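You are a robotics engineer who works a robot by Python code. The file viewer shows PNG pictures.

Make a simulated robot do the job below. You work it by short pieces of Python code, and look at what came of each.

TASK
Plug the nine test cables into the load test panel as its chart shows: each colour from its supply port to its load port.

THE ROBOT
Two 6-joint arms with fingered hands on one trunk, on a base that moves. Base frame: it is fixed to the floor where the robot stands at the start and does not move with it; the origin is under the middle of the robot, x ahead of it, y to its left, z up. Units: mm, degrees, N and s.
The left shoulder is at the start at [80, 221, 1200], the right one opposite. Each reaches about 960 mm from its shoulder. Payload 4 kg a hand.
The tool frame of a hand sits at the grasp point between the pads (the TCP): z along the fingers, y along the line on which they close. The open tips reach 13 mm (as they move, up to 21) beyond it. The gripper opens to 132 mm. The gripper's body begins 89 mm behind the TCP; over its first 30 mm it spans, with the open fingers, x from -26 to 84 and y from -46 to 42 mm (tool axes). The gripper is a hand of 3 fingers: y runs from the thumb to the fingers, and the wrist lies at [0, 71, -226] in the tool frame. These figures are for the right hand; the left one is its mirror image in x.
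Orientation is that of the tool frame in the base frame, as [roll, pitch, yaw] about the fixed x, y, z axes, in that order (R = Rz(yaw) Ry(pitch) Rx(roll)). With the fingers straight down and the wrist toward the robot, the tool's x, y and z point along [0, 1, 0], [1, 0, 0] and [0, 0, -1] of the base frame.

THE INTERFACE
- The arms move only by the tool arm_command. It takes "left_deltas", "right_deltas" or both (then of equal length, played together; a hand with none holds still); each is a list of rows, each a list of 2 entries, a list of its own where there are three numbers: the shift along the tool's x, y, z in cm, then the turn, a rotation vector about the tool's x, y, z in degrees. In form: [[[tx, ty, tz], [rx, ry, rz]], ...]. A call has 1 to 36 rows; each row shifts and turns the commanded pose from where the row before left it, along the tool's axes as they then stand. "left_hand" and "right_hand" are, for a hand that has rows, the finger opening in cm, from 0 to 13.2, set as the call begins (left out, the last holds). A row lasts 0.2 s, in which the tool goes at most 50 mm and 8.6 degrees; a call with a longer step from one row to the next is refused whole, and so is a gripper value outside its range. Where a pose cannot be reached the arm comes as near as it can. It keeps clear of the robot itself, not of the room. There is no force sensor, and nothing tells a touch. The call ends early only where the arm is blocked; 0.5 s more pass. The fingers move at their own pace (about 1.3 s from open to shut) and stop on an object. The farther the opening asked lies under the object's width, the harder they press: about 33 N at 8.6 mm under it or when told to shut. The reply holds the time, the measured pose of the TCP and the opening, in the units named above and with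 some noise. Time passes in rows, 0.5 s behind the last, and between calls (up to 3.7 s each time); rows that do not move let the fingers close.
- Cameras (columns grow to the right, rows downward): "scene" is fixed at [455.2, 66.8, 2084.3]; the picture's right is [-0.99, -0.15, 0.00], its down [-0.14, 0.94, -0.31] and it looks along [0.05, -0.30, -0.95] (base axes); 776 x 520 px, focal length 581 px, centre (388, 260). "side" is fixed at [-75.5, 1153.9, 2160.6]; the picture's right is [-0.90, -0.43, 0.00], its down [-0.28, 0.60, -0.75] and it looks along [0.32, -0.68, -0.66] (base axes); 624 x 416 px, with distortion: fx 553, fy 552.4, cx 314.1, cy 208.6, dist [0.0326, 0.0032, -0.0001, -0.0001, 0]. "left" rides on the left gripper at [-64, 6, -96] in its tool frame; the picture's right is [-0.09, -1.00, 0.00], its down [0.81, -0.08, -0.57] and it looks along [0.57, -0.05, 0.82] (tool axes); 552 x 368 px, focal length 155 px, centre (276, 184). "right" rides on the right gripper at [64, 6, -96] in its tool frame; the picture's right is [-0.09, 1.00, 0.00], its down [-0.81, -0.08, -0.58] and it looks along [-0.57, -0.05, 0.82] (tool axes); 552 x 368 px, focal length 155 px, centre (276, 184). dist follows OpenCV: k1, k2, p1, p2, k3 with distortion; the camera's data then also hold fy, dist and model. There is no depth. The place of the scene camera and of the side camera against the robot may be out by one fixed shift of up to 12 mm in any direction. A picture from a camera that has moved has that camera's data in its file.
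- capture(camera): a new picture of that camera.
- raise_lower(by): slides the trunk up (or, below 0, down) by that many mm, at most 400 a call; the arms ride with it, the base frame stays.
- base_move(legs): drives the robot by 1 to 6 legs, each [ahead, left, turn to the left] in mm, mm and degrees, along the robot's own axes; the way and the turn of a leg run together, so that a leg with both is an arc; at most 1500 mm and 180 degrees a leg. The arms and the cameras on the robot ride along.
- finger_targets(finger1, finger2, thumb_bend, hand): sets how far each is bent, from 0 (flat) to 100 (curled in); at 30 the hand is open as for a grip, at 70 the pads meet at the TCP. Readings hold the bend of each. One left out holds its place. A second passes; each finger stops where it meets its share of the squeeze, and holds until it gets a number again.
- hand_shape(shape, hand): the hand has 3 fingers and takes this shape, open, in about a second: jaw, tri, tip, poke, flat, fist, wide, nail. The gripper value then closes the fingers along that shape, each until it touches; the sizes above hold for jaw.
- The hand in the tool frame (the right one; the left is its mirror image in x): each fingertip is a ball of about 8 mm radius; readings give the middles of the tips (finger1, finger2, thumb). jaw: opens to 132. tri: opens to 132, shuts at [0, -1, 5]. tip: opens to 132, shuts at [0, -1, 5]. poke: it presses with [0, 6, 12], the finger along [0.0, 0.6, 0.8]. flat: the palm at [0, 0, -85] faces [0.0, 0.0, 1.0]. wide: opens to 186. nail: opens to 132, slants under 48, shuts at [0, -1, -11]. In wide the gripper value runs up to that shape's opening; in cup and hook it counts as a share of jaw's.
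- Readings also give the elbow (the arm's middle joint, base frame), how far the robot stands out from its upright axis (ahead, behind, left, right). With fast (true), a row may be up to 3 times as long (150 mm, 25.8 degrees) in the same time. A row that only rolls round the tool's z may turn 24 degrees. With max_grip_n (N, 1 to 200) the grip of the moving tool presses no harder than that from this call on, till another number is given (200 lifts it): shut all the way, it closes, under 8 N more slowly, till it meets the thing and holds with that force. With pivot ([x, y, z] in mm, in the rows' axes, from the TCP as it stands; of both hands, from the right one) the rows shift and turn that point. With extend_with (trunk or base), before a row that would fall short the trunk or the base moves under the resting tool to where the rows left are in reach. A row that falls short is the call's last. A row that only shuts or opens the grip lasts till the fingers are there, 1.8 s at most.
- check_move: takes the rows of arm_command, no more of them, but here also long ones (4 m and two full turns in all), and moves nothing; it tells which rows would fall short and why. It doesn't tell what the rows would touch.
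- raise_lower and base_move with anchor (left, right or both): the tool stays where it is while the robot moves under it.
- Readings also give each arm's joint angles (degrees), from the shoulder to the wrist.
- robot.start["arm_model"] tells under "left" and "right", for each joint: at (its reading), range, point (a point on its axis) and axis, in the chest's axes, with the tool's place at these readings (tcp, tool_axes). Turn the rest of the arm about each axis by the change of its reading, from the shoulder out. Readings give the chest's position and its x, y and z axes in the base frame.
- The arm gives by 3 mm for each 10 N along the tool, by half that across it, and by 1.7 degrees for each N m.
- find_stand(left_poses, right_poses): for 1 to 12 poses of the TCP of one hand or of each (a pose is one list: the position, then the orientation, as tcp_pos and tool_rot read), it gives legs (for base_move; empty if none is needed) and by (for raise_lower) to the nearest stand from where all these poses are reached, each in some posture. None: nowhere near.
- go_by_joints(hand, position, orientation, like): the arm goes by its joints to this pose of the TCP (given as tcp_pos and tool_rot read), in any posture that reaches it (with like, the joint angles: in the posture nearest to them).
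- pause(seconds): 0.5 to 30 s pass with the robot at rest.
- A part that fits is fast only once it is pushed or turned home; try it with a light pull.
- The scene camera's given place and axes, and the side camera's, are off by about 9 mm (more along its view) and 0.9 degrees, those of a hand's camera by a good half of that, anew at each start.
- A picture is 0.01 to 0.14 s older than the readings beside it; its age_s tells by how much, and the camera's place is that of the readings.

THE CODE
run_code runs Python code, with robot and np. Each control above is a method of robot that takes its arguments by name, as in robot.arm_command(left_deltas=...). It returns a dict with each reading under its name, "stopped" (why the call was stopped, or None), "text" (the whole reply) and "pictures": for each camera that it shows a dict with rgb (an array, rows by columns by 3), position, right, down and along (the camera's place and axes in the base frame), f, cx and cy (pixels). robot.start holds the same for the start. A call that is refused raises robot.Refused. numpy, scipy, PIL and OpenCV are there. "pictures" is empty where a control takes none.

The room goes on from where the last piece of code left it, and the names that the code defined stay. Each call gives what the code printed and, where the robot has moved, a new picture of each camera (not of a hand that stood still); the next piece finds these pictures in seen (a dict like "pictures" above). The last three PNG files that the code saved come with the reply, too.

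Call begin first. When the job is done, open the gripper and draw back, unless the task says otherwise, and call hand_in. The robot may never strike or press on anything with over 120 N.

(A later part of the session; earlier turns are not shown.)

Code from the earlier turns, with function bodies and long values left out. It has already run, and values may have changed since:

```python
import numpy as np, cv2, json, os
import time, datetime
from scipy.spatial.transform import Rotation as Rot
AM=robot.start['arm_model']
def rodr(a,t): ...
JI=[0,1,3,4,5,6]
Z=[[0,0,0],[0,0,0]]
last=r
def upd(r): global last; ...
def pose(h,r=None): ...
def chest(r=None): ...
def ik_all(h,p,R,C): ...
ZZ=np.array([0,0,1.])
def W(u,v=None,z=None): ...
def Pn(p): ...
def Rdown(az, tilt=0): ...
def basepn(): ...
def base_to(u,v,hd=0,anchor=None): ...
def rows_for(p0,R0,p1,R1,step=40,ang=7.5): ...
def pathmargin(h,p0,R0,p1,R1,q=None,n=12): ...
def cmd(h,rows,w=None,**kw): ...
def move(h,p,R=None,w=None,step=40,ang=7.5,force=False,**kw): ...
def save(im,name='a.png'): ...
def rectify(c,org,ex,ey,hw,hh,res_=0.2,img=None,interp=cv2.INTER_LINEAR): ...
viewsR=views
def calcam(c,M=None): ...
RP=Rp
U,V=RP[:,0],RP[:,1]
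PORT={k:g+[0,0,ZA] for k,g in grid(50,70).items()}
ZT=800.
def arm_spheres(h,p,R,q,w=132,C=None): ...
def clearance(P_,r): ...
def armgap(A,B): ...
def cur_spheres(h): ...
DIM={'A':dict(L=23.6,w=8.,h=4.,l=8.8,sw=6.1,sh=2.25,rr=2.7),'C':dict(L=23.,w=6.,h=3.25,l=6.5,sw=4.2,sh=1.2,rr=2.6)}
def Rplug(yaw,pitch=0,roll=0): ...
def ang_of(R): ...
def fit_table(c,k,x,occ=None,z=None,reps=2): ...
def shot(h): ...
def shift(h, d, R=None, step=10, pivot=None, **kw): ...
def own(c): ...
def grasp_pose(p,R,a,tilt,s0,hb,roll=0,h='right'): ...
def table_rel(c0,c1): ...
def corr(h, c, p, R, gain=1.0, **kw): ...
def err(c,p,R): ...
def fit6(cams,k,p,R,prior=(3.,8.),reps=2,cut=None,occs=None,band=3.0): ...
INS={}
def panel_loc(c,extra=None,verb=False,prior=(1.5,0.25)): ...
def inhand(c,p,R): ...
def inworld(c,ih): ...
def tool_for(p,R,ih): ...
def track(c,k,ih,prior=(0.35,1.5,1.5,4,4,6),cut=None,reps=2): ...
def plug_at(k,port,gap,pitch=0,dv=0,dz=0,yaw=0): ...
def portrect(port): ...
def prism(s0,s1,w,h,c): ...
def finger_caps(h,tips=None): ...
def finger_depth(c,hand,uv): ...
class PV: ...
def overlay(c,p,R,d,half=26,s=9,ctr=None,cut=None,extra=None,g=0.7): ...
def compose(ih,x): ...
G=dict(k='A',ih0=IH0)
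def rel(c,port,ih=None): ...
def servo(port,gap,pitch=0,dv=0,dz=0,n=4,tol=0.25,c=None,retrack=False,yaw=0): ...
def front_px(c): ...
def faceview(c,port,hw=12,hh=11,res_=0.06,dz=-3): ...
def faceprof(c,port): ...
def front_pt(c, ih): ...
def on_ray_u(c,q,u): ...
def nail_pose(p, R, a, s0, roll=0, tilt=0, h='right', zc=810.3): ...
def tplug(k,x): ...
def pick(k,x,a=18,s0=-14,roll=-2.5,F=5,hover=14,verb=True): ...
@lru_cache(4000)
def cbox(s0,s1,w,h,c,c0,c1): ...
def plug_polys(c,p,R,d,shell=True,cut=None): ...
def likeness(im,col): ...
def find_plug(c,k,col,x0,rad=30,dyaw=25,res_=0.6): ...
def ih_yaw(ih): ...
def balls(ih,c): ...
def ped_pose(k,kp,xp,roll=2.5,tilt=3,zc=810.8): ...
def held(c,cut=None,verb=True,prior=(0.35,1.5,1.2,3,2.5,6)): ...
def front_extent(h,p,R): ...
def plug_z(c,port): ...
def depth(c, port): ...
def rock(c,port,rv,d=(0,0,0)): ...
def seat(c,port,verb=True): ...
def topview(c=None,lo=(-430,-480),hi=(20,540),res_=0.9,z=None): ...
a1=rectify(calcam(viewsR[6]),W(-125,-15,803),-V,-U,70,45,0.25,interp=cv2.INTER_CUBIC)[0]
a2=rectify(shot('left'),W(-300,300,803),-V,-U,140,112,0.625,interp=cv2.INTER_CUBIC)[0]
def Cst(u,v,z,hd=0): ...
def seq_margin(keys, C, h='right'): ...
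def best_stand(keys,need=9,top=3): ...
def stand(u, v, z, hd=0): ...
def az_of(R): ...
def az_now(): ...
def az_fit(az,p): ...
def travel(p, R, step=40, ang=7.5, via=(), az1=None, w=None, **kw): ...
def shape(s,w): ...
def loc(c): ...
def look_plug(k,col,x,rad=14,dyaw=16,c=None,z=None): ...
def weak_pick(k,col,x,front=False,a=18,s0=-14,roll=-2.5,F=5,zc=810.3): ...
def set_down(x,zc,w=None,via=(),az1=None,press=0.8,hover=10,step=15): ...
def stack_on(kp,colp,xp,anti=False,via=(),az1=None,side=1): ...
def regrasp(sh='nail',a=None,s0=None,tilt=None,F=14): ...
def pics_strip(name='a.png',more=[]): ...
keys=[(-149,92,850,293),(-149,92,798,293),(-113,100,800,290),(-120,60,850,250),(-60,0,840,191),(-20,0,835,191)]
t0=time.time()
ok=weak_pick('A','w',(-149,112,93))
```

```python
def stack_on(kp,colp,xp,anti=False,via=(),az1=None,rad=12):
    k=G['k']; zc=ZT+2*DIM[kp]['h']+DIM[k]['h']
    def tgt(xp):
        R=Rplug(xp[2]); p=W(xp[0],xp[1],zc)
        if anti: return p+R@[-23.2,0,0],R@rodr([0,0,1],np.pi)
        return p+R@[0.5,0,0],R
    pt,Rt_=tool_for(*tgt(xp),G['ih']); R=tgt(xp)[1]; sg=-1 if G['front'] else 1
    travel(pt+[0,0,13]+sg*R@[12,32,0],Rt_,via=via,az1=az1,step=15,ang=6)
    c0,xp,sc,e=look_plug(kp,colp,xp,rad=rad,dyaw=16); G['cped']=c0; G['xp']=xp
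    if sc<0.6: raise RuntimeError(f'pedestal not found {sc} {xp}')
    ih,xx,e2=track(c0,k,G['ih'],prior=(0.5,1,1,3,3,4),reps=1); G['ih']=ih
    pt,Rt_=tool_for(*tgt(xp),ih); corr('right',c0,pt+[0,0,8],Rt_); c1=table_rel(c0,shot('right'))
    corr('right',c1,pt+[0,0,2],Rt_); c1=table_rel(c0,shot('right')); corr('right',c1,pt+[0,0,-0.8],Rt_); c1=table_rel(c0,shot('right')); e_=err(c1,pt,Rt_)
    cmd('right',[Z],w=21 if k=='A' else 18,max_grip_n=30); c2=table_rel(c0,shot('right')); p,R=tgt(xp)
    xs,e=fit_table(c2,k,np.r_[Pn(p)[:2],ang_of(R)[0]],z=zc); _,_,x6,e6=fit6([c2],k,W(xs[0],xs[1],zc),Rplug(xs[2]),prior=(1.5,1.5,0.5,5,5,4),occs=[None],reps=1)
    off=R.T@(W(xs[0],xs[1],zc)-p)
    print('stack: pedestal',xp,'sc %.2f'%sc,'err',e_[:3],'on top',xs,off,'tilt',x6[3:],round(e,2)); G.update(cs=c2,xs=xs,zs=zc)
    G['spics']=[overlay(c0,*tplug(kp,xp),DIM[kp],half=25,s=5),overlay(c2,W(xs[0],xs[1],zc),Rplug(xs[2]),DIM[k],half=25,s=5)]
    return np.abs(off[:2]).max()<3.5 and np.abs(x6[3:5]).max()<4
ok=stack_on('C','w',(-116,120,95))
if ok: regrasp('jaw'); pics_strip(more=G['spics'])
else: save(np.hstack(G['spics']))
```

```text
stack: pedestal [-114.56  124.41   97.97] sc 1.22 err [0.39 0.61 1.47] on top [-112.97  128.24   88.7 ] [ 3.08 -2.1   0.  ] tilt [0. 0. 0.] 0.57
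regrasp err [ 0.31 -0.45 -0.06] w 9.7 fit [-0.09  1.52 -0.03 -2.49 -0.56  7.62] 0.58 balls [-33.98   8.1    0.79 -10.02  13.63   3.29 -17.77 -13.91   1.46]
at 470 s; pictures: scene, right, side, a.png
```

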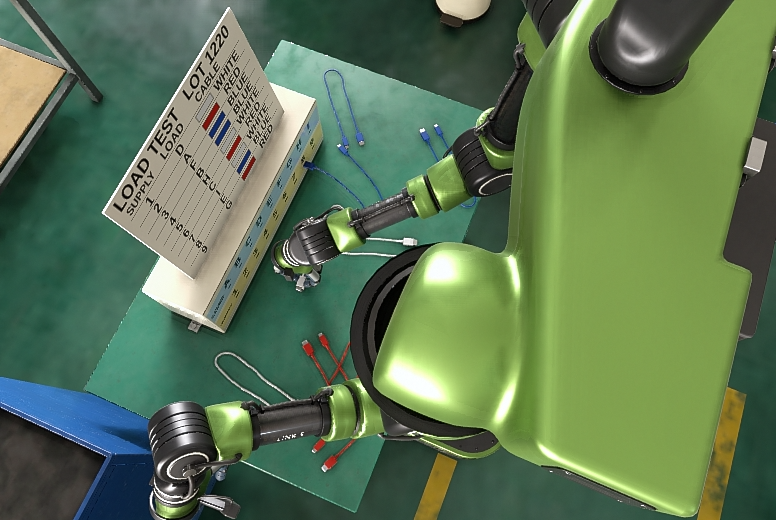

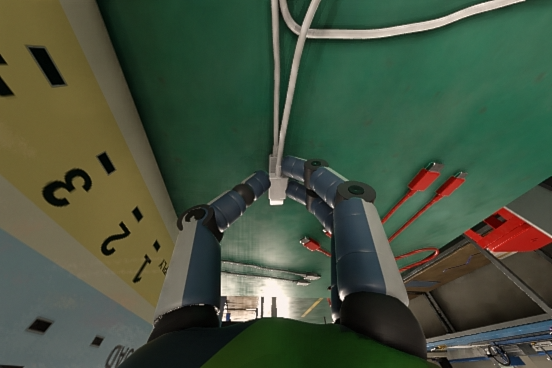

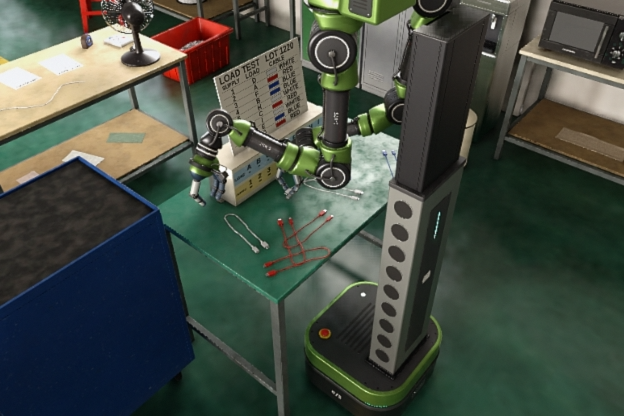

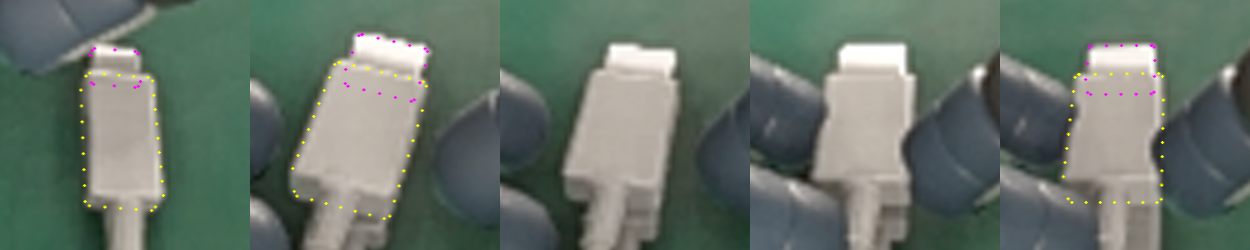

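```python
def gap_of(c,port):
    k=G['k']; f=front_px(c)-G['f0']; p,R=inworld(c,G['fit']); q=p+R@[f,0,DIM[k]['h']]; a,b=Pn(c['position']),Pn(q); zt=PORT[port][2]+DIM[k]['h']
    return -(a+(b-a)*(zt-a[2])/(b[2]-a[2]))[0],f
def approach(port,via=(),az1=None,pitch=1.0,dz=0,dv=0,g0=50):
    k=G['k']; pt,Rt_=tool_for(*plug_at(k,port,g0,pitch),G['ih']); travel(pt,Rt_,via=via,az1=az1,step=15,ang=6)
    c=panel_loc(shot('right')); ihs=[held(c)]
    c=servo(port,16,pitch,c=c,n=1,verb=False); ihs.append(held(c)); G['ih']=G['fit']=(np.mean([i[0] for i in ihs],0),Rot.from_matrix([i[1] for i in ihs]).mean().as_matrix())
    G['f0']=front_px(c); G['pitch']=pitch; G['c16']=c
    print('  front extents at home',front_extent('right',*tool_for(*plug_at(k,port,-DIM[k]['l'],pitch),G['ih'])),'f0 %.2f'%G['f0'])
    return c
def servo(port,gap,pitch=0,dv=0,dz=0,n=4,tol=0.25,c=None,yaw=0,verb=True):
    c=c or panel_loc(shot('right'))
    for i in range(n):
        pt,Rt_=tool_for(*plug_at(G['k'],port,gap,pitch,dv,dz,yaw),G['ih']); e=rel(c,port)-[-gap,dv,dz,yaw,pitch,0]
        if np.abs(e[1:3]).max()<tol and abs(e[0])<0.7 and np.abs(e[3:]).max()<0.8: break
        if np.abs(e[3:]).max()<0.6: cmd('right',rows_for(np.zeros(3),c['tR'],-RP@e[:3]*(0.7 if np.abs(e[:3]).max()<2 else 1),c['tR'],8)+[Z])
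        else: corr('right',c,pt,Rt_)
        c=panel_loc(shot('right'))
    if verb: print('  servo',rel(c,port))
    return c
def feed(port,c,dv=0,dz=0,Fmax=22,maxlag=4.6,nmax=26,start=True):
    k=G['k']; l=DIM[k]['l']; pitch=G['pitch']
    if start: c=servo(port,2.5,pitch,dv,dz,c=c,tol=0.25,n=5); G['ucmd']=rel(c,port)[0]+0.3; G['fp']=[c]; G['firm']=False
    r_=rel(c,port); log=[]; rk=[(0,0,-2),(0,0,2),(0,-2,0),(0,2,0)]; nr=0; res_='steps'; gaps=[]
    for i in range(nmax):
        lag=G['ucmd']-r_[0]; e=r_[1:3]-[dv,dz]; lat=-np.where(np.abs(e)>0.25,np.clip(0.6*e,-.5,.5),0); du=1.0 if lag<maxlag-0.8 else 0.
        if lag>3.0 and G['firm']: rock(c,port,rk[nr%4],(du,*lat)); nr+=1
        elif nr%2: rock(c,port,rk[nr%4],(du,*lat)); nr+=1
        else: cmd('right',rows_for(np.zeros(3),c['tR'],RP@np.r_[du,lat],c['tR'])+[Z])
        G['ucmd']+=du; c=panel_loc(shot('right')); G['fp'].append(c); r_=rel(c,port); g,f=gap_of(c,port); lag=G['ucmd']-r_[0]; gaps.append(g)
        log.append('[%.1f %.1f %.1f g%.1f f%.1f L%.1f]'%(*r_[:3],g,f,lag))
        if not G['firm']:
            if g<l-1.8 and r_[0]>1.5: G['firm']=True; cmd('right',[Z],max_grip_n=Fmax)
            elif lag>2.8 or f<-1.8: res_='miss'; break
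        elif nr%2==0 and g<0.9 and lag>2.6 and r_[0]>l-0.3 and len(gaps)>2 and gaps[-3]-g<0.5: res_='home'; break
        elif f<-4 or r_[0]>l+3.2: res_='slip'; break
        if last['stopped']: res_='stopped'; break
    print(' '.join(log)); print(' ',port,res_,'w',last['right_grip_width']); G['c']=c
    return res_
def unload(port):
    c=G['c']; u1=rel(c,port)[0]; lag=G['ucmd']-u1; d=max(lag,0.5); shift('right',-U*d); G['ucmd']-=d
    for i in range(5):
        c=panel_loc(shot('right')); u=rel(c,port)[0]
        if u<u1-0.7: break
        shift('right',-U*0.8); G['ucmd']-=0.8
    G['c']=c; print('  unloaded',round(u1,1),'->',round(u,1),'gap %.1f'%gap_of(c,port)[0])
def let_go(port):
    k=G['k']; unload(port); cmd('right',[Z],w=20 if k=='A' else 17); INS[port]=G['col']
    shift('right',-U*3+ZZ*14); shift('right',-U*9+ZZ*14); c=panel_loc(shot('right')); G['cseat']=c; ps,Rs=seat(c,port); G['seatpic']=overlay(c,ps,Rs,DIM[k],half=25,s=5,cut=0.3)
    shift('right',-U*25+ZZ*25); return (Pn(ps)-PORT[port])[0]
def feed_pics(port,more=[]):
    fp=G['fp']; save(np.hstack([cv2.resize(faceview(q,port),(273,250)) for q in (fp[0],fp[min(4,len(fp)-1)],fp[-1])]+more))
c=approach('5',via=[(W(-130,80,860),270),(W(-125,20,860),225)],az1=188)
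r_=feed('5',c)
if r_=='home': let_go('5'); feed_pics('5',[G['seatpic']])
else: feed_pics('5')
```

```text
in hand [-0.04  1.48 -0.36 -0.76  0.69  8.4 ] 0.64 w 10.2
  in hand [-0.09  1.31 -0.44  0.3   0.47  7.16] 0.68 w 10.2
  front extents at home [-5.99 -5.35 -3.98 -6.87 -2.18] f0 -0.28
  servo [-1.85 -0.36  0.06 -0.18  1.25 -0.11]
[-1.8 -0.3 0.2 g10.5 f0.0 L1.3] [-1.0 0.5 0.7 g9.2 f-0.0 L1.5] [-0.3 0.0 0.0 g9.1 f0.0 L1.8] [0.8 -0.4 -0.0 g8.3 f-0.2 L1.7] [1.6 -0.4 -0.2 g7.6 f-0.2 L1.8] [2.2 -0.2 0.0 g7.1 f-0.5 L2.2] [3.0 -0.3 0.1 g2.7 f3.1 L2.5] [3.3 -0.8 -0.6 g3.2 f3.0 L3.1] [3.6 -0.9 -0.7 g2.8 f3.0 L3.8] [4.1 -0.2 -0.1 g5.8 f-1.0 L3.4] [4.4 -0.4 0.2 g2.2 f2.3 L4.0] [4.7 -0.2 -0.3 g2.1 f2.2 L3.8] [5.0 -0.3 -0.5 g2.1 f2.2 L4.5] [5.3 0.1 0.0 g4.4 f-0.9 L4.1] [5.4 0.3 0.3 g4.6 f-1.1 L4.1] [5.5 0.1 0.0 g4.3 f-1.0 L4.0] [5.5 -0.1 -0.3 g4.7 f-1.0 L4.0] [5.5 0.3 0.1 g4.1 f-0.9 L3.9] [5.6 -0.0 0.3 g2.3 f0.9 L3.8] [5.6 0.0 -0.1 g4.4 f-1.0 L3.8] [5.7 -0.2 -0.2 g4.4 f-1.0 L3.8] [6.0 -0.1 -0.3 g2.2 f0.9 L4.5] [6.0 -0.1 0.1 g2.2 f0.9 L4.5] [6.1 0.1 0.0 g3.6 f-0.9 L4.4] [6.1 -0.2 0.1 g3.6 f-1.1 L4.3] [6.1 -0.1 -0.0 g3.5 f-0.8 L4.3]
  5 steps w 10.3
at 501 s; pictures: scene, right, side, a.png
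```

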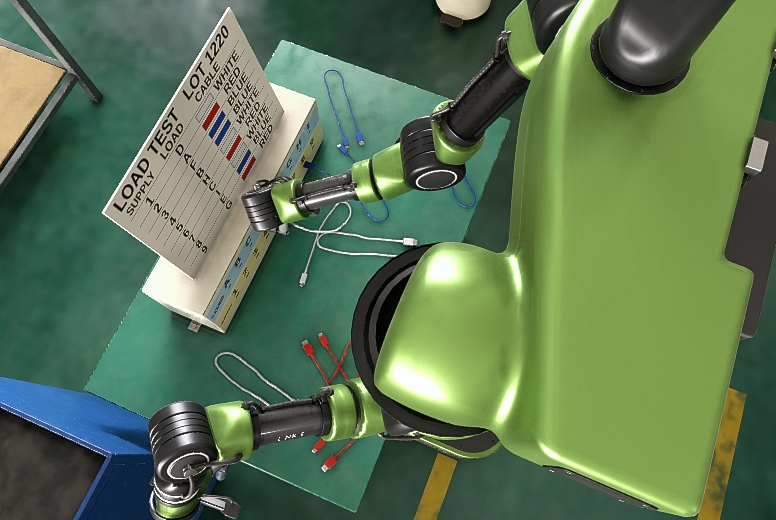

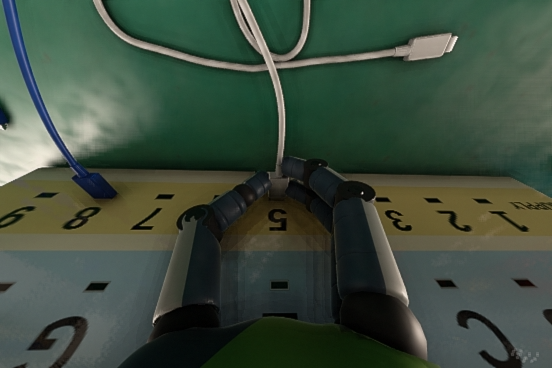

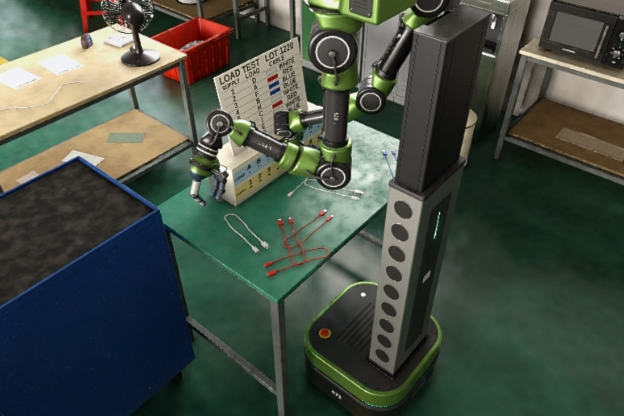

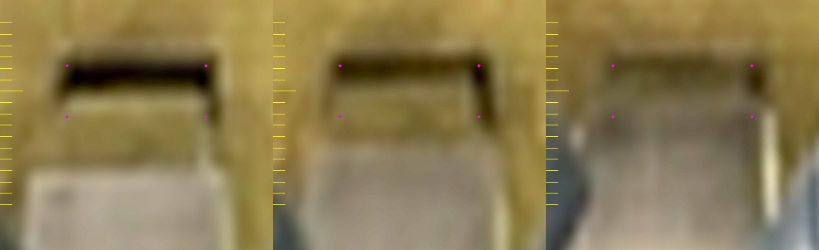

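```python
def front_px(c,win=None):
    p,R=inworld(c,G['fit']); d=DIM[G['k']]
    im,X,Y,_=rectify(c,p+R@[0,0,d['h']],R[:,1],R[:,0],d['w']*0.6,6,0.1,img=c['rgb'].astype(np.float32),interp=cv2.INTER_CUBIC)
    pr=im.mean(1)+4; y=Y[:,0]
    if G['col']=='w': sig=np.log(pr[:,2])
    elif G['col']=='b': sig=np.log(pr[:,2]/pr[:,0])
    else: sig=np.log(pr[:,0]/pr[:,1])
    g=-np.gradient(sig); f=G.get('flast',-0.4); g=g*np.exp(-0.5*((y-f)/1.6)**2); i=g.argmax(); lo=max(i-10,0); w=np.clip(g[lo:i+11]-0.3*g[i],0,None); return float((w*y[lo:i+11]).sum()/max(w.sum(),1e-9))
G['f0']=front_px(G['c16']); print(G['f0'],[round(front_px(q)-G['f0'],1) for q in G['fp']])
r_=feed('5',G['c'],maxlag=7,nmax=14,start=False)
if r_=='home': let_go('5'); feed_pics('5',[G['seatpic']])
else: feed_pics('5')
```

```text
-0.3499809979232505 [0.1, 0.1, 0.0, 0.1, -0.1, -0.1, -0.0, -0.3, -0.1, -0.0, -0.8, -1.0, -0.7, 2.1, -0.7, -0.9, -0.8, -0.9, -0.7, 0.9, -0.9, -0.9, 0.9, 0.9, -0.8, -1.0, -0.6]
[6.3 -0.2 0.2 g3.2 f-0.9 L5.1] [6.6 -0.0 -0.0 g3.1 f-0.9 L5.8] [7.0 -0.2 0.2 g2.9 f-0.9 L6.5] [7.1 -0.3 -0.4 g3.0 f-0.8 L6.3] [7.2 -0.6 -0.2 g2.3 f-0.6 L6.2] [7.2 -0.2 -0.1 g2.3 f-0.6 L6.2] [7.3 -0.1 0.0 g2.3 f-0.5 L6.2] [8.2 -0.1 -0.4 g2.1 f-1.1 L6.3] [8.3 -0.4 -0.1 g1.8 f-1.2 L6.2] [8.9 -0.0 -0.1 g1.4 f-1.4 L6.6] [9.3 -0.1 0.2 g1.4 f-1.7 L6.2] [9.7 0.1 -0.0 g1.4 f-2.3 L6.7] [10.6 -0.3 -0.3 g-0.9 f-0.6 L5.9] [10.9 0.2 -0.3 g-0.9 f-1.0 L6.5]
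  5 steps w 10.3
at 511 s; pictures: scene, right, side, a.png
```

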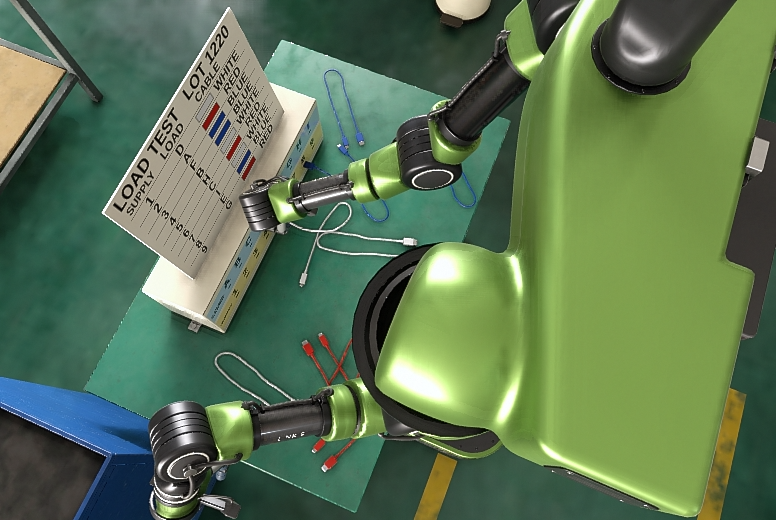

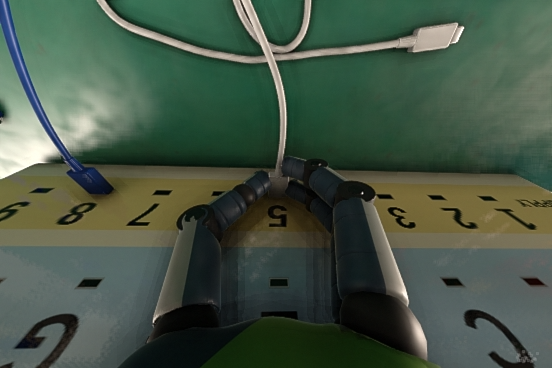

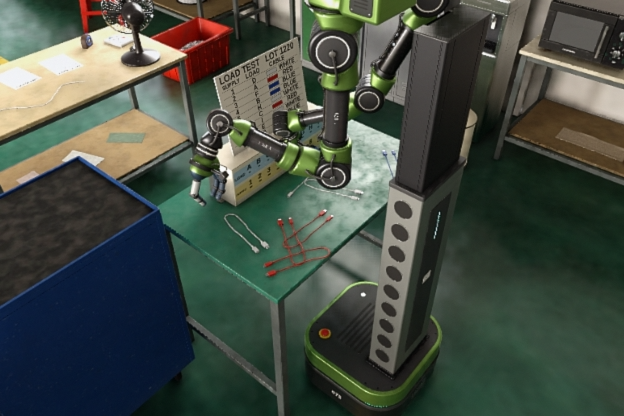

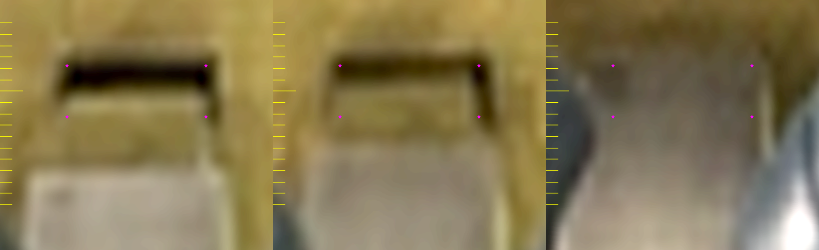

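```python
def unload(port):
    c=G['c']; u1=rel(c,port)[0]; lag=G['ucmd']-u1; d=max(lag,0.5); shift('right',-U*d); G['ucmd']-=d; us=[]
    for i in range(6):
        c=panel_loc(shot('right')); u=rel(c,port)[0]; us.append(u)
        if u<u1-0.7 and (len(us)>1 and us[-2]-u>0.15 or u<u1-1.5): break
        shift('right',-U*0.8); G['ucmd']-=0.8
    G['c']=c; print('  unloaded',round(u1,1),'->',np.array(us),'cmd %.1f'%G['ucmd'])
let_go('5'); c=panel_loc(shot('right')); ps,Rs=seat(c,'5')
save(np.hstack([cv2.resize(faceview(G['cseat'],'5'),(273,250)),G['seatpic'],overlay(c,ps,Rs,None,half=25,s=5),cv2.resize(faceview(c,'8'),(273,250))]))
```

```text
unloaded 10.9 -> [10.55 10.4  10.28 10.  ] cmd 8.5
seat 5 [ 0.34  0.24 -0.02] [-1.91 -0.14 -0.27] 0.76
seat 5 [ 0.38 -0.06 -0.02] [-2.55 -0.21 -0.14] 0.66
at 518 s; pictures: scene, right, side, a.png
```

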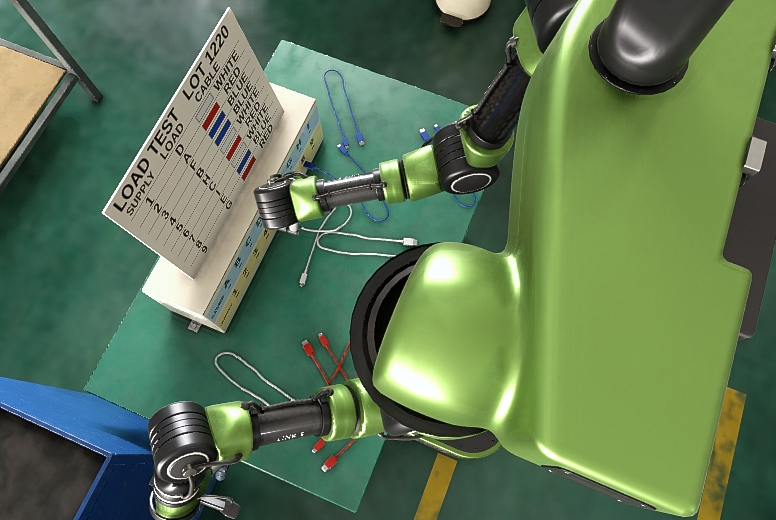

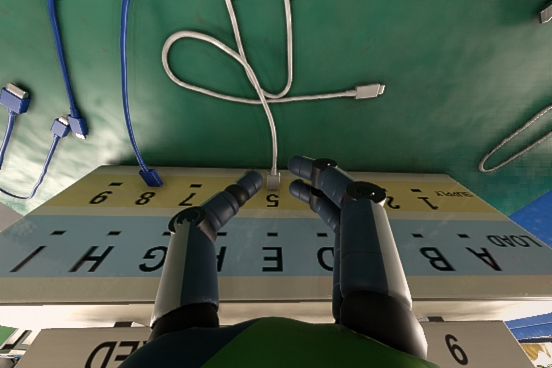

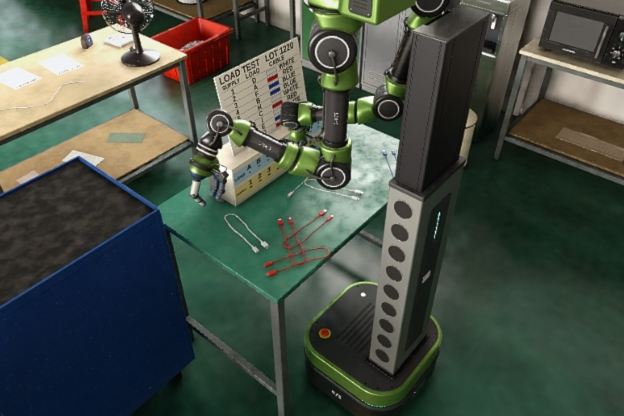

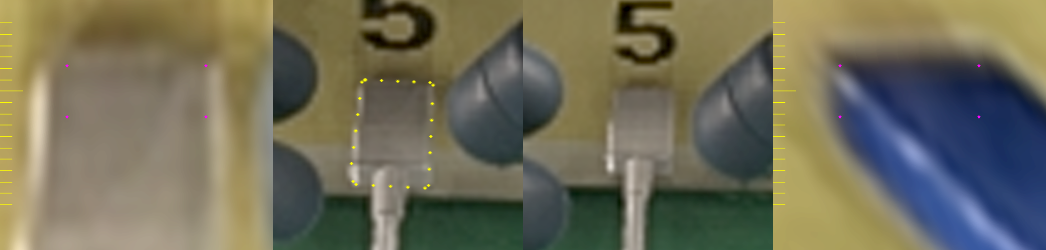

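```python
keys=[(-250,-72,880,188),(-283,-72,860,38),(-283,-72,798,38),(-300,-20,815,33),(-300,-60,850,80),(-240,-110,850,150),(-70,-100,848,188),(-20,-100,848,188)]
print(best_stand(keys))
```

```text
[(-3, 'now'), (-1, (-520, 175, 1580, 0)), (-2, (-520, 100, 1580, 0)), (-1, (-520, 250, 1580, 0))]
at 518 s; pictures: none, as the robot has not moved
```

```python
C=Cst(-520,221,1580)
for z in (800,820,850,880):
    print(z,[ (d,round(min(max([t[0] for t in ik_all('right',W(-444+d,0,z),Rdown(az),C) if t[1][5]<0 and abs(t[1][0])<107] or [-99]) for az in range(40,150,10)))) for d in (60,120,180,240,300,340,380)])
C=chest(); print([ik_all('right',W(-280,-72,820),Rdown(az),C)[0][1][JI].round() for az in (38,80,110,140)])
```

```text
800 [(60, 16), (120, 12), (180, 10), (240, 10), (300, 11), (340, 14), (380, 21)]
820 [(60, 13), (120, 9), (180, 7), (240, 6), (300, 7), (340, 9), (380, 13)]
850 [(60, 8), (120, 4), (180, 2), (240, 0), (300, 1), (340, 3), (380, 5)]
880 [(60, 4), (120, -1), (180, -3), (240, -5), (300, -4), (340, -3), (380, -1)]
[array([ -7., -20.,  87.,  33., -91.,  52.]), array([ -17.,  -15.,   83.,   17., -105.,   25.]), array([ -25.,  -14.,   82.,    3., -109.,    4.]), array([ -33.,  -14.,   83.,  -11., -107.,  -17.])]
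at 518 s; pictures: none, as the robot has not moved
```

```python
move('right',W(-230,-50,900),Rdown(190)); shape('nail',30); move('right',W(-260,-70,835),Rdown(185))
ok=weak_pick('A','w',(-307,-78,193))
if ok:
    ok=stack_on('C','w',(-316,-43,195))
    if ok: regrasp('nail'); pics_strip(more=G['spics'])
    else: save(np.hstack(G['spics']))
else: pics_strip()
```

```text
pick [-310.9   -80.75  197.48] sc 1.29 z 0.7 [0.62 0.34 0.79] w 10.1 10.2 fit [ 0.3  -0.04  0.75 -0.8  -3.35  2.92] 0.71
stack: pedestal [-322.51  -43.92  197.06] sc 1.18 err [0.29 0.59 0.98] on top [-325.01  -40.98 -171.34] [ 1.02 -3.55  0.  ] tilt [2.3  0.07 0.3 ] 0.6
at 540 s; pictures: scene, right, side, a.png
```

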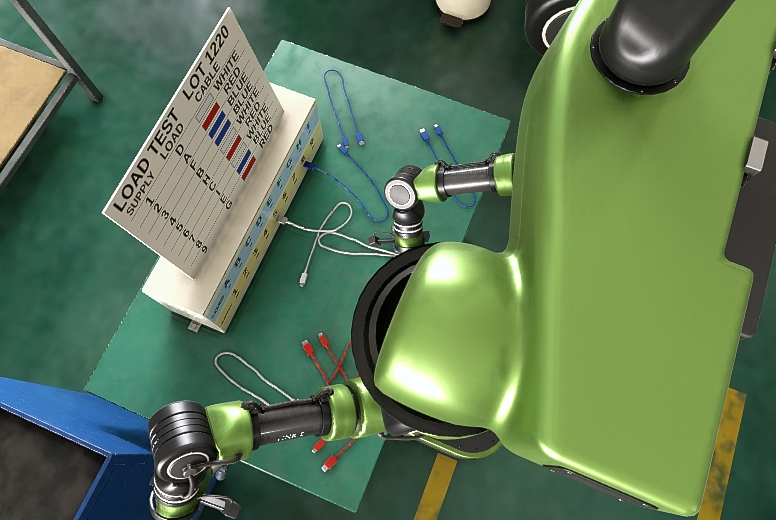

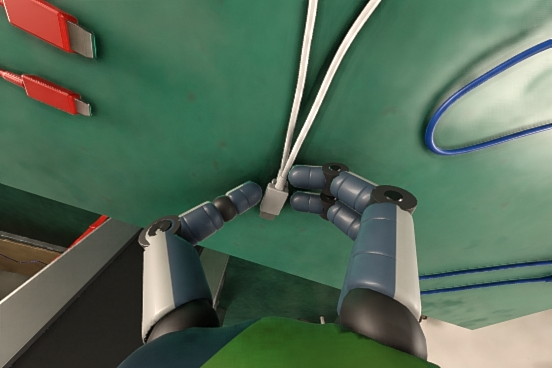

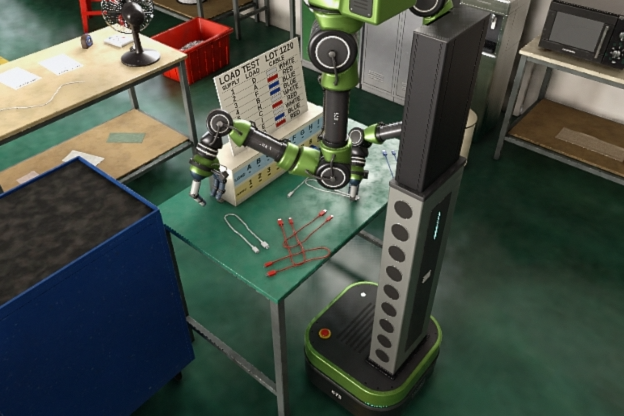

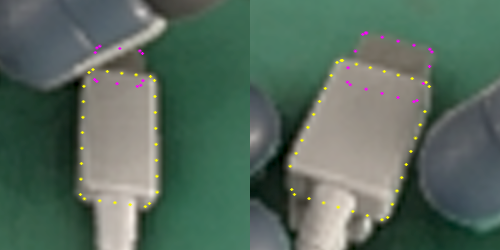

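```python
regrasp('nail',s0=-15.5,a=14); pics_strip('b.png')
def plug_in(port,via=(),az1=188,**kw):
    c=approach(port,via=via,az1=az1); r_=feed(port,c,maxlag=kw.pop('maxlag',7),nmax=30,**kw)
    if r_=='home': let_go(port); feed_pics(port,[G['seatpic']])
    else: feed_pics(port)
    return r_
def feed(port,c,dv=0,dz=0,Fmax=22,maxlag=7,nmax=26,start=True):
    k=G['k']; l=DIM[k]['l']; pitch=G['pitch']
    if start: c=servo(port,2.5,pitch,dv,dz,c=c,tol=0.25,n=5); G['ucmd']=rel(c,port)[0]; G['fp']=[c]; G['firm']=False; G['flast']=G['f0']; G['gaps']=[]
    r_=rel(c,port); log=[]; rk=[(0,0,-2),(0,0,2),(0,-2,0),(0,2,0)]; nr=0; res_='steps'; gaps=G['gaps']
    for i in range(nmax):
        lag=G['ucmd']-r_[0]; e=r_[1:3]-[dv,dz]; lat=-np.where(np.abs(e)>0.25,np.clip(0.6*e,-.5,.5),0); du=1.0 if lag<maxlag-0.8 else 0.
        if (lag>4.0 and G['firm']) or nr%2: rock(c,port,rk[nr%4],(du,*lat)); nr+=1
        else: cmd('right',rows_for(np.zeros(3),c['tR'],RP@np.r_[du,lat],c['tR'])+[Z])
        G['ucmd']+=du; c=panel_loc(shot('right')); G['fp'].append(c); r_=rel(c,port); g,f=gap_of(c,port); lag=G['ucmd']-r_[0]; gaps.append(g); G['flast']=0.5*G['flast']+0.5*(f+G['f0'])
        log.append('[%.1f %.1f %.1f g%.1f f%.1f L%.1f]'%(*r_[:3],g,f,lag))
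        if not G['firm']:
            if g<l-1.5 and r_[0]>1.8: G['firm']=True; cmd('right',[Z],max_grip_n=Fmax)
            elif lag>3.6 or f<-1.9: res_='miss'; break
        elif nr%2==0 and lag>3.5 and r_[0]>l+1.0 and (g<0.7 and gaps[-3]-g<0.6 or r_[0]>l+2.2 and g<1.5): res_='home'; break
        elif f<-4.5 or r_[0]>l+3.4: res_='slip'; break
        if last['stopped']: res_='stopped'; break
    print(' '.join(log[:6]+log[6:-4:2]+log[max(6,len(log)-4):])); print(' ',port,res_,len(log),'w',last['right_grip_width']); G['c']=c
    return res_
plug_in('7',via=[(W(-305,-60,828),70),(W(-255,-105,832),140),(W(-200,-110,845),175)])
```

```text
regrasp err [0.37 0.58 0.95] w 11.2 fit [ 0.1  -0.12  1.09  2.2  -0.34  5.12] 0.64 balls [-36.54   7.93  -0.27 -12.8   14.37   0.55 -20.32 -14.04   3.12]
  in hand [-0.03  0.54  1.35 -0.31 -0.13  6.03] 0.61 w 11.1
  in hand [-0.01  0.71  1.14  0.83  0.79  5.52] 0.63 w 11.1
  front extents at home [-5.44 -6.56 -4.69 -7.19 -3.43] f0 -0.36
  servo [-2.38  0.36 -0.15 -0.1   0.43  0.43]
[-2.0 -0.4 0.3 g10.6 f-0.2 L0.6] [-1.6 -0.3 -0.3 g10.9 f-0.3 L1.2] [-0.3 -0.7 0.1 g9.2 f-0.3 L0.9] [0.7 -0.4 0.5 g7.8 f-0.3 L0.9] [1.6 0.2 -0.1 g7.3 f-0.1 L1.0] [2.7 0.1 -0.1 g6.3 f-0.2 L0.9] [2.9 -0.1 0.1 g5.6 f-0.0 L1.7] [4.4 -0.2 -0.3 g4.8 f0.0 L2.3] [4.9 -0.4 -0.2 g4.2 f-0.1 L3.8] [6.2 -0.3 -0.4 g2.7 f0.4 L4.4] [7.1 -0.1 0.0 g2.5 f-0.4 L5.5] [7.6 -0.4 -0.3 g2.2 f-0.7 L6.1] [9.4 0.1 0.5 g1.4 f-2.0 L5.2] [9.7 0.2 -0.5 g1.0 f-1.4 L5.9] [10.1 -0.4 -0.6 g0.8 f-1.5 L6.5] [11.1 -0.1 0.7 g-1.2 f-2.0 L5.6]
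  7 home 22 w 9.9
  unloaded 11.1 -> [10.7  10.47 10.43 10.17] cmd 8.7
seat 7 [ 0.69  0.41 -0.04] [-2.43 -0.39 -0.22] 0.77
at 582 s; pictures: scene, right, side, b.png, a.png
```

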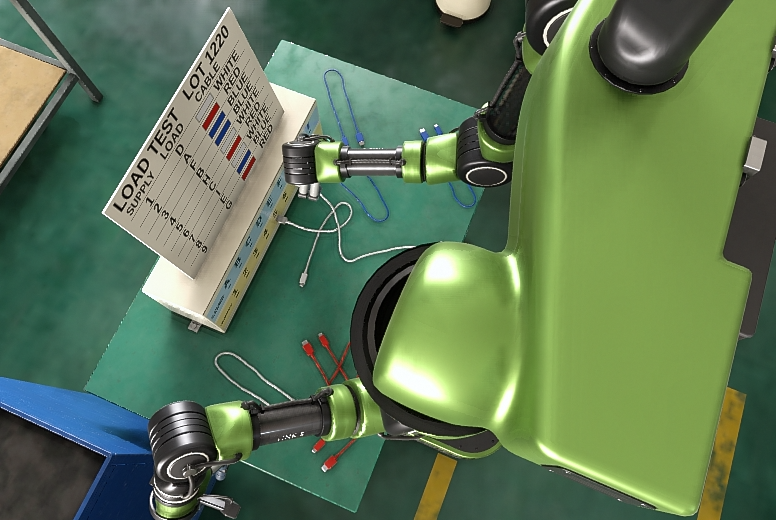

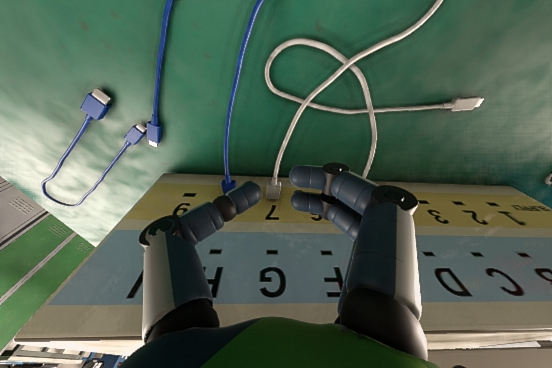

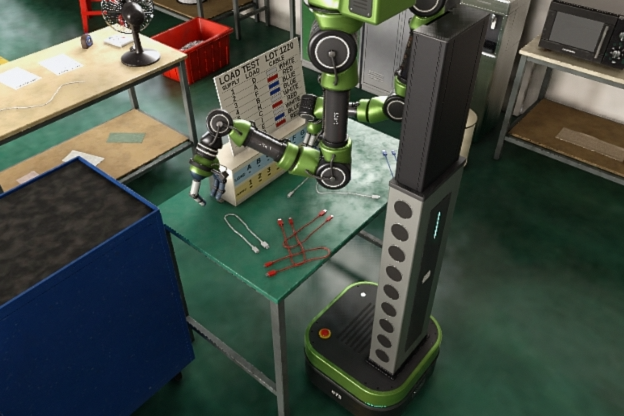

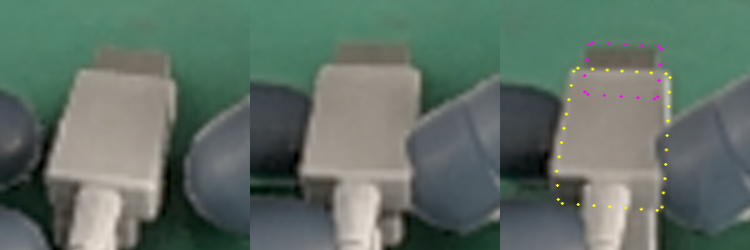

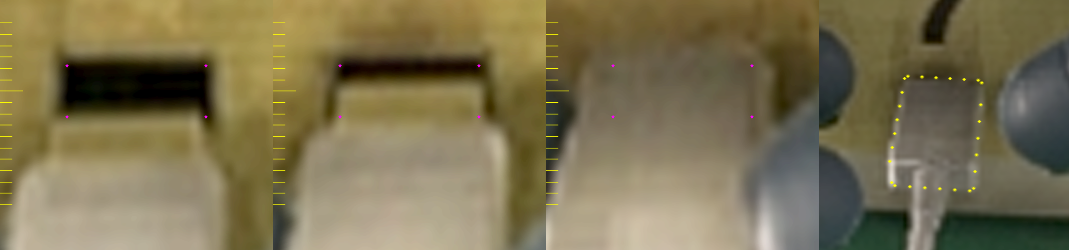

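```python
move('right',W(-150,-60,900),Rdown(190))
print(best_stand([(-200,150,900,190),(-198,250,850,163),(-198,250,798,163),(-222,220,800,163),(-120,0,860,188),(-20,-50,848,188)]))
move('right',W(-250,150,900),Rdown(215)); move('right',W(-270,280,870),Rdown(215))
c=shot('right'); save(topview(c,lo=(-430,60),hi=(-150,480),res_=0.5))
```

```text
[(-99, 'now'), (11, (-590, 250, 1580, 0)), (7, (-520, 175, 1580, 0)), (6, (-520, 250, 1580, 0))]
at 586 s; pictures: scene, right, side, a.png
```

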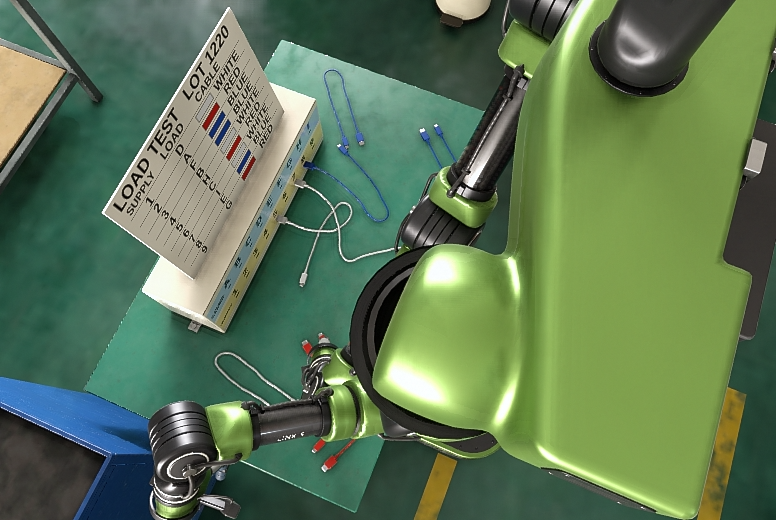

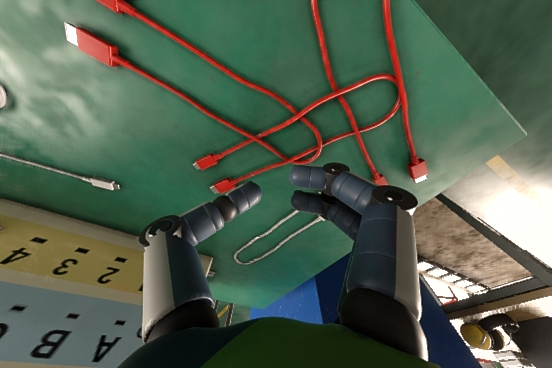

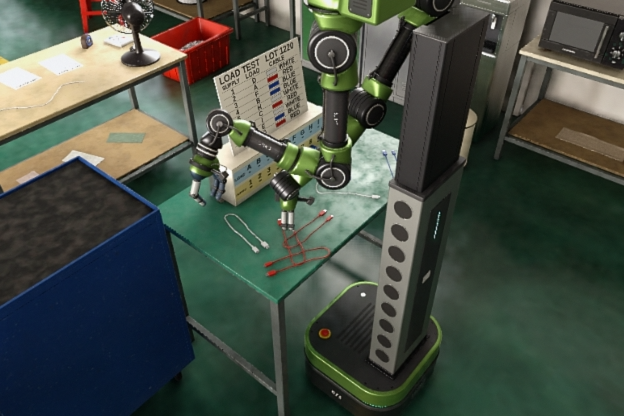

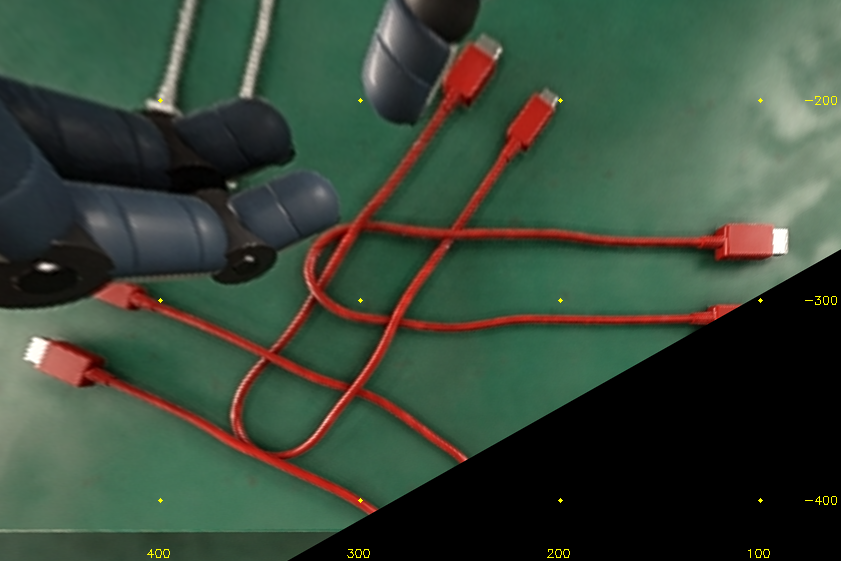

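```python
k_=[(-198,250,850,163),(-198,250,798,163),(-222,220,800,163),(-120,0,860,188),(-20,-50,848,188)]
for s in [(-590,190,1580),(-560,190,1580),(-560,190,1540),(-600,190,1520)]: print(s,seq_margin(k_,Cst(*s)))
move('right',W(-230,130,900),Rdown(195))
stand(-570,185,1560); print(basepn(),last['chest position'],seq_margin(k_,chest()))
move('right',W(-215,250,850),Rdown(175))
def to_stack(k,col,x,kp,colp,xp,sh,**kw):
    ok=weak_pick(k,col,x)
    if not ok: pics_strip(); return False
    ok=stack_on(kp,colp,xp,**kw)
    if not ok: save(np.hstack(G['spics'])); return False
    regrasp(sh,s0=-15.5,a=14 if k=='A' else 15); pics_strip(more=G['spics']); return True
def stack_on(kp,colp,xp,anti=False,via=(),az1=None,rad=12):
    k=G['k']; zc=ZT+2*DIM[kp]['h']+DIM[k]['h']
    def tgt(xp):
        R=Rplug(xp[2]); p=W(xp[0],xp[1],zc)
        if anti: return p+R@[-23.2,0,0],R@rodr([0,0,1],np.pi)
        return p+R@[0.,0,0],R
    pt,Rt_=tool_for(*tgt(xp),G['ih']); R=tgt(xp)[1]; sg=-1 if G['front'] else 1
    travel(pt+[0,0,13]+sg*R@[18,32,0],Rt_,via=via,az1=az1,step=15,ang=6)
    c0,xp,sc,e=look_plug(kp,colp,xp,rad=rad,dyaw=16); G['cped']=c0; G['xp']=xp
    if sc<0.6: raise RuntimeError(f'pedestal not found {sc} {xp}')
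    ih,xx,e2=track(c0,k,G['ih'],prior=(0.5,1,1,3,3,4),reps=1); G['ih']=ih
    pt,Rt_=tool_for(*tgt(xp),ih); corr('right',c0,pt+[0,0,8],Rt_); c1=table_rel(c0,shot('right'))
    corr('right',c1,pt+[0,0,2],Rt_); c1=table_rel(c0,shot('right')); corr('right',c1,pt+[0,0,-0.3],Rt_); c1=table_rel(c0,shot('right')); e_=err(c1,pt,Rt_)
    cmd('right',[Z],w=21 if k=='A' else 18,max_grip_n=30); c2=table_rel(c0,shot('right')); p,R=tgt(xp)
    xs,e=fit_table(c2,k,np.r_[Pn(p)[:2],ang_of(R)[0]],z=zc); _,_,x6,e6=fit6([c2],k,W(xs[0],xs[1],zc),Rplug(xs[2]),prior=(1.5,1.5,0.5,5,5,4),occs=[None],reps=1)
    off=R.T@(W(xs[0],xs[1],zc)+Rplug(xs[2])@[-12,0,0]-p)+[12,0,0]; dy=(xs[2]-ang_of(R)[0]+180)%360-180
    print('stack: pedestal',xp,'sc %.2f'%sc,'err',e_[:3],'on top',xs,off[:2],'dyaw %.0f'%dy,'tilt',x6[3:],round(e,2)); G.update(cs=c2,xs=xs,zs=zc)
    G['spics']=[overlay(c0,*tplug(kp,xp),DIM[kp],half=25,s=5),overlay(c2,W(xs[0],xs[1],zc),Rplug(xs[2]),DIM[k],half=25,s=5)]
    return abs(off[0])<4 and abs(off[1])<3.2 and abs(dy)<14 and np.abs(x6[3:5]).max()<4
ok=to_stack('A','r',(-178,238,-35),'C','r',(-200,208,-35),'jaw')
```

```text
(-590, 190, 1580) -99
(-560, 190, 1580) -99
(-560, 190, 1540) 1.5444165128553777
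(-600, 190, 1520) 0.9990048310422566
(array([-567.51,  184.74]), np.float64(-0.4907363450405118)) [272.3, -83.6, 1560.3] 6.732815540878633
pick [-178.16  238.82  -34.76] sc 1.25 z 0.9 [0.68 0.39 1.12] w 11.0 11.0 fit [ 0.51  0.25  0.2  -5.22  1.99  2.96] 0.84
stack: pedestal [-197.34  203.82  -39.35] sc 1.27 err [-0.02  0.03  0.12] on top [-197.89  204.57  -42.11] [-0.88  0.81] dyaw -3 tilt [-0.18  2.26  0.22] 0.81
regrasp err [0.45 0.15 0.22] w 8.1 fit [ 0.24  3.07  0.13 -3.18  1.64  4.75] 0.75 balls [-35.25   7.95   0.5  -11.94  14.17   1.98 -19.81 -13.79   0.74]
at 617 s; pictures: scene, right, left, side, a.png
```

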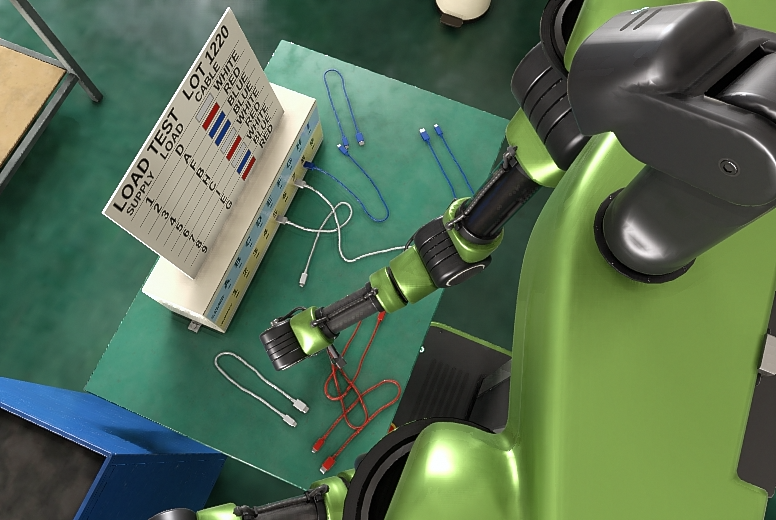

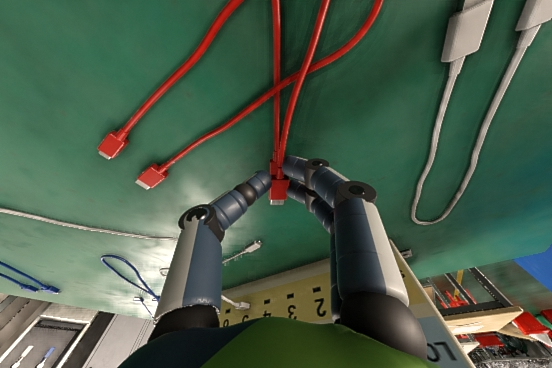

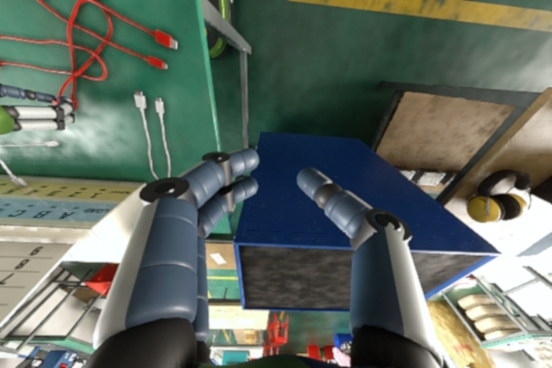

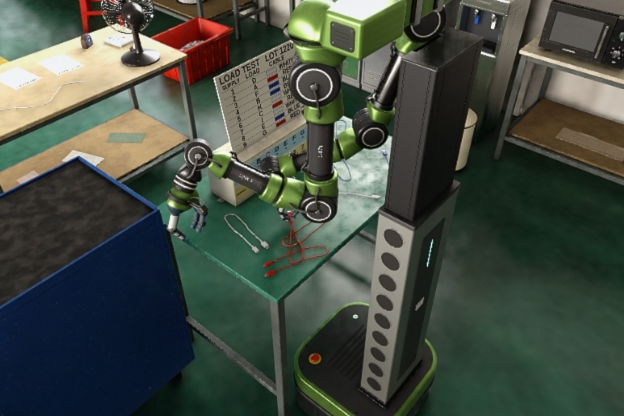

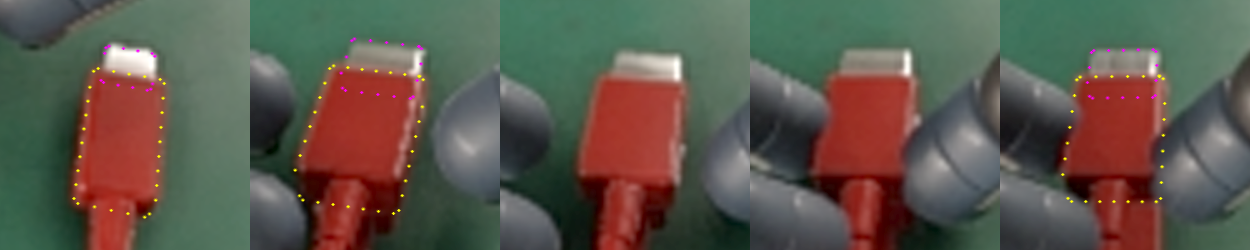

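```python
plug_in('6',via=[(W(-200,200,870),165),(W(-190,40,885),165),(W(-140,-40,875),180)])
```

```text
in hand [ 0.    3.04  0.63 -0.58  2.56  5.33] 0.79 w 8.1
  in hand [0.06 2.95 0.39 0.56 2.24 5.27] 0.67 w 8.1
  front extents at home [ -8.35  -6.98  -5.41 -11.    -7.05] f0 -1.08
  servo [-2.23 -0.22 -0.23 -0.04  0.73 -0.05]
[-1.9 -0.1 -0.3 g11.0 f-0.0 L0.7] [-1.0 0.3 0.0 g9.7 f0.1 L0.8] [0.1 0.1 0.3 g9.3 f-0.9 L0.7] [0.6 0.0 -0.2 g8.7 f-0.3 L1.1] [1.7 -0.0 -0.2 g8.1 f-0.9 L1.1] [2.4 -0.2 -0.1 g7.5 f-1.0 L1.4] [2.7 -0.3 -0.1 g7.2 f-1.0 L2.1] [3.5 -0.5 -0.3 g6.7 f-1.1 L3.3] [5.4 -0.3 -0.4 g5.2 f-1.4 L3.4] [6.6 -0.2 -0.3 g4.7 f-2.2 L4.2] [7.5 -0.3 -0.1 g3.7 f-2.4 L5.3] [7.7 -0.0 0.4 g4.4 f-3.4 L6.1] [8.9 -0.1 -0.4 g2.7 f-2.4 L5.9] [9.8 -0.4 -0.0 g2.4 f-3.4 L5.9] [11.2 0.0 0.0 g0.8 f-3.3 L5.5]
  6 home 19 w 8.5
  unloaded 11.2 -> [10.94 10.73 10.71 10.62 10.44] cmd 8.0
seat 6 [ 0.48  0.23 -0.07] [-2.74 -0.3  -0.22] 0.75
at 660 s; pictures: scene, right, side, a.png
```

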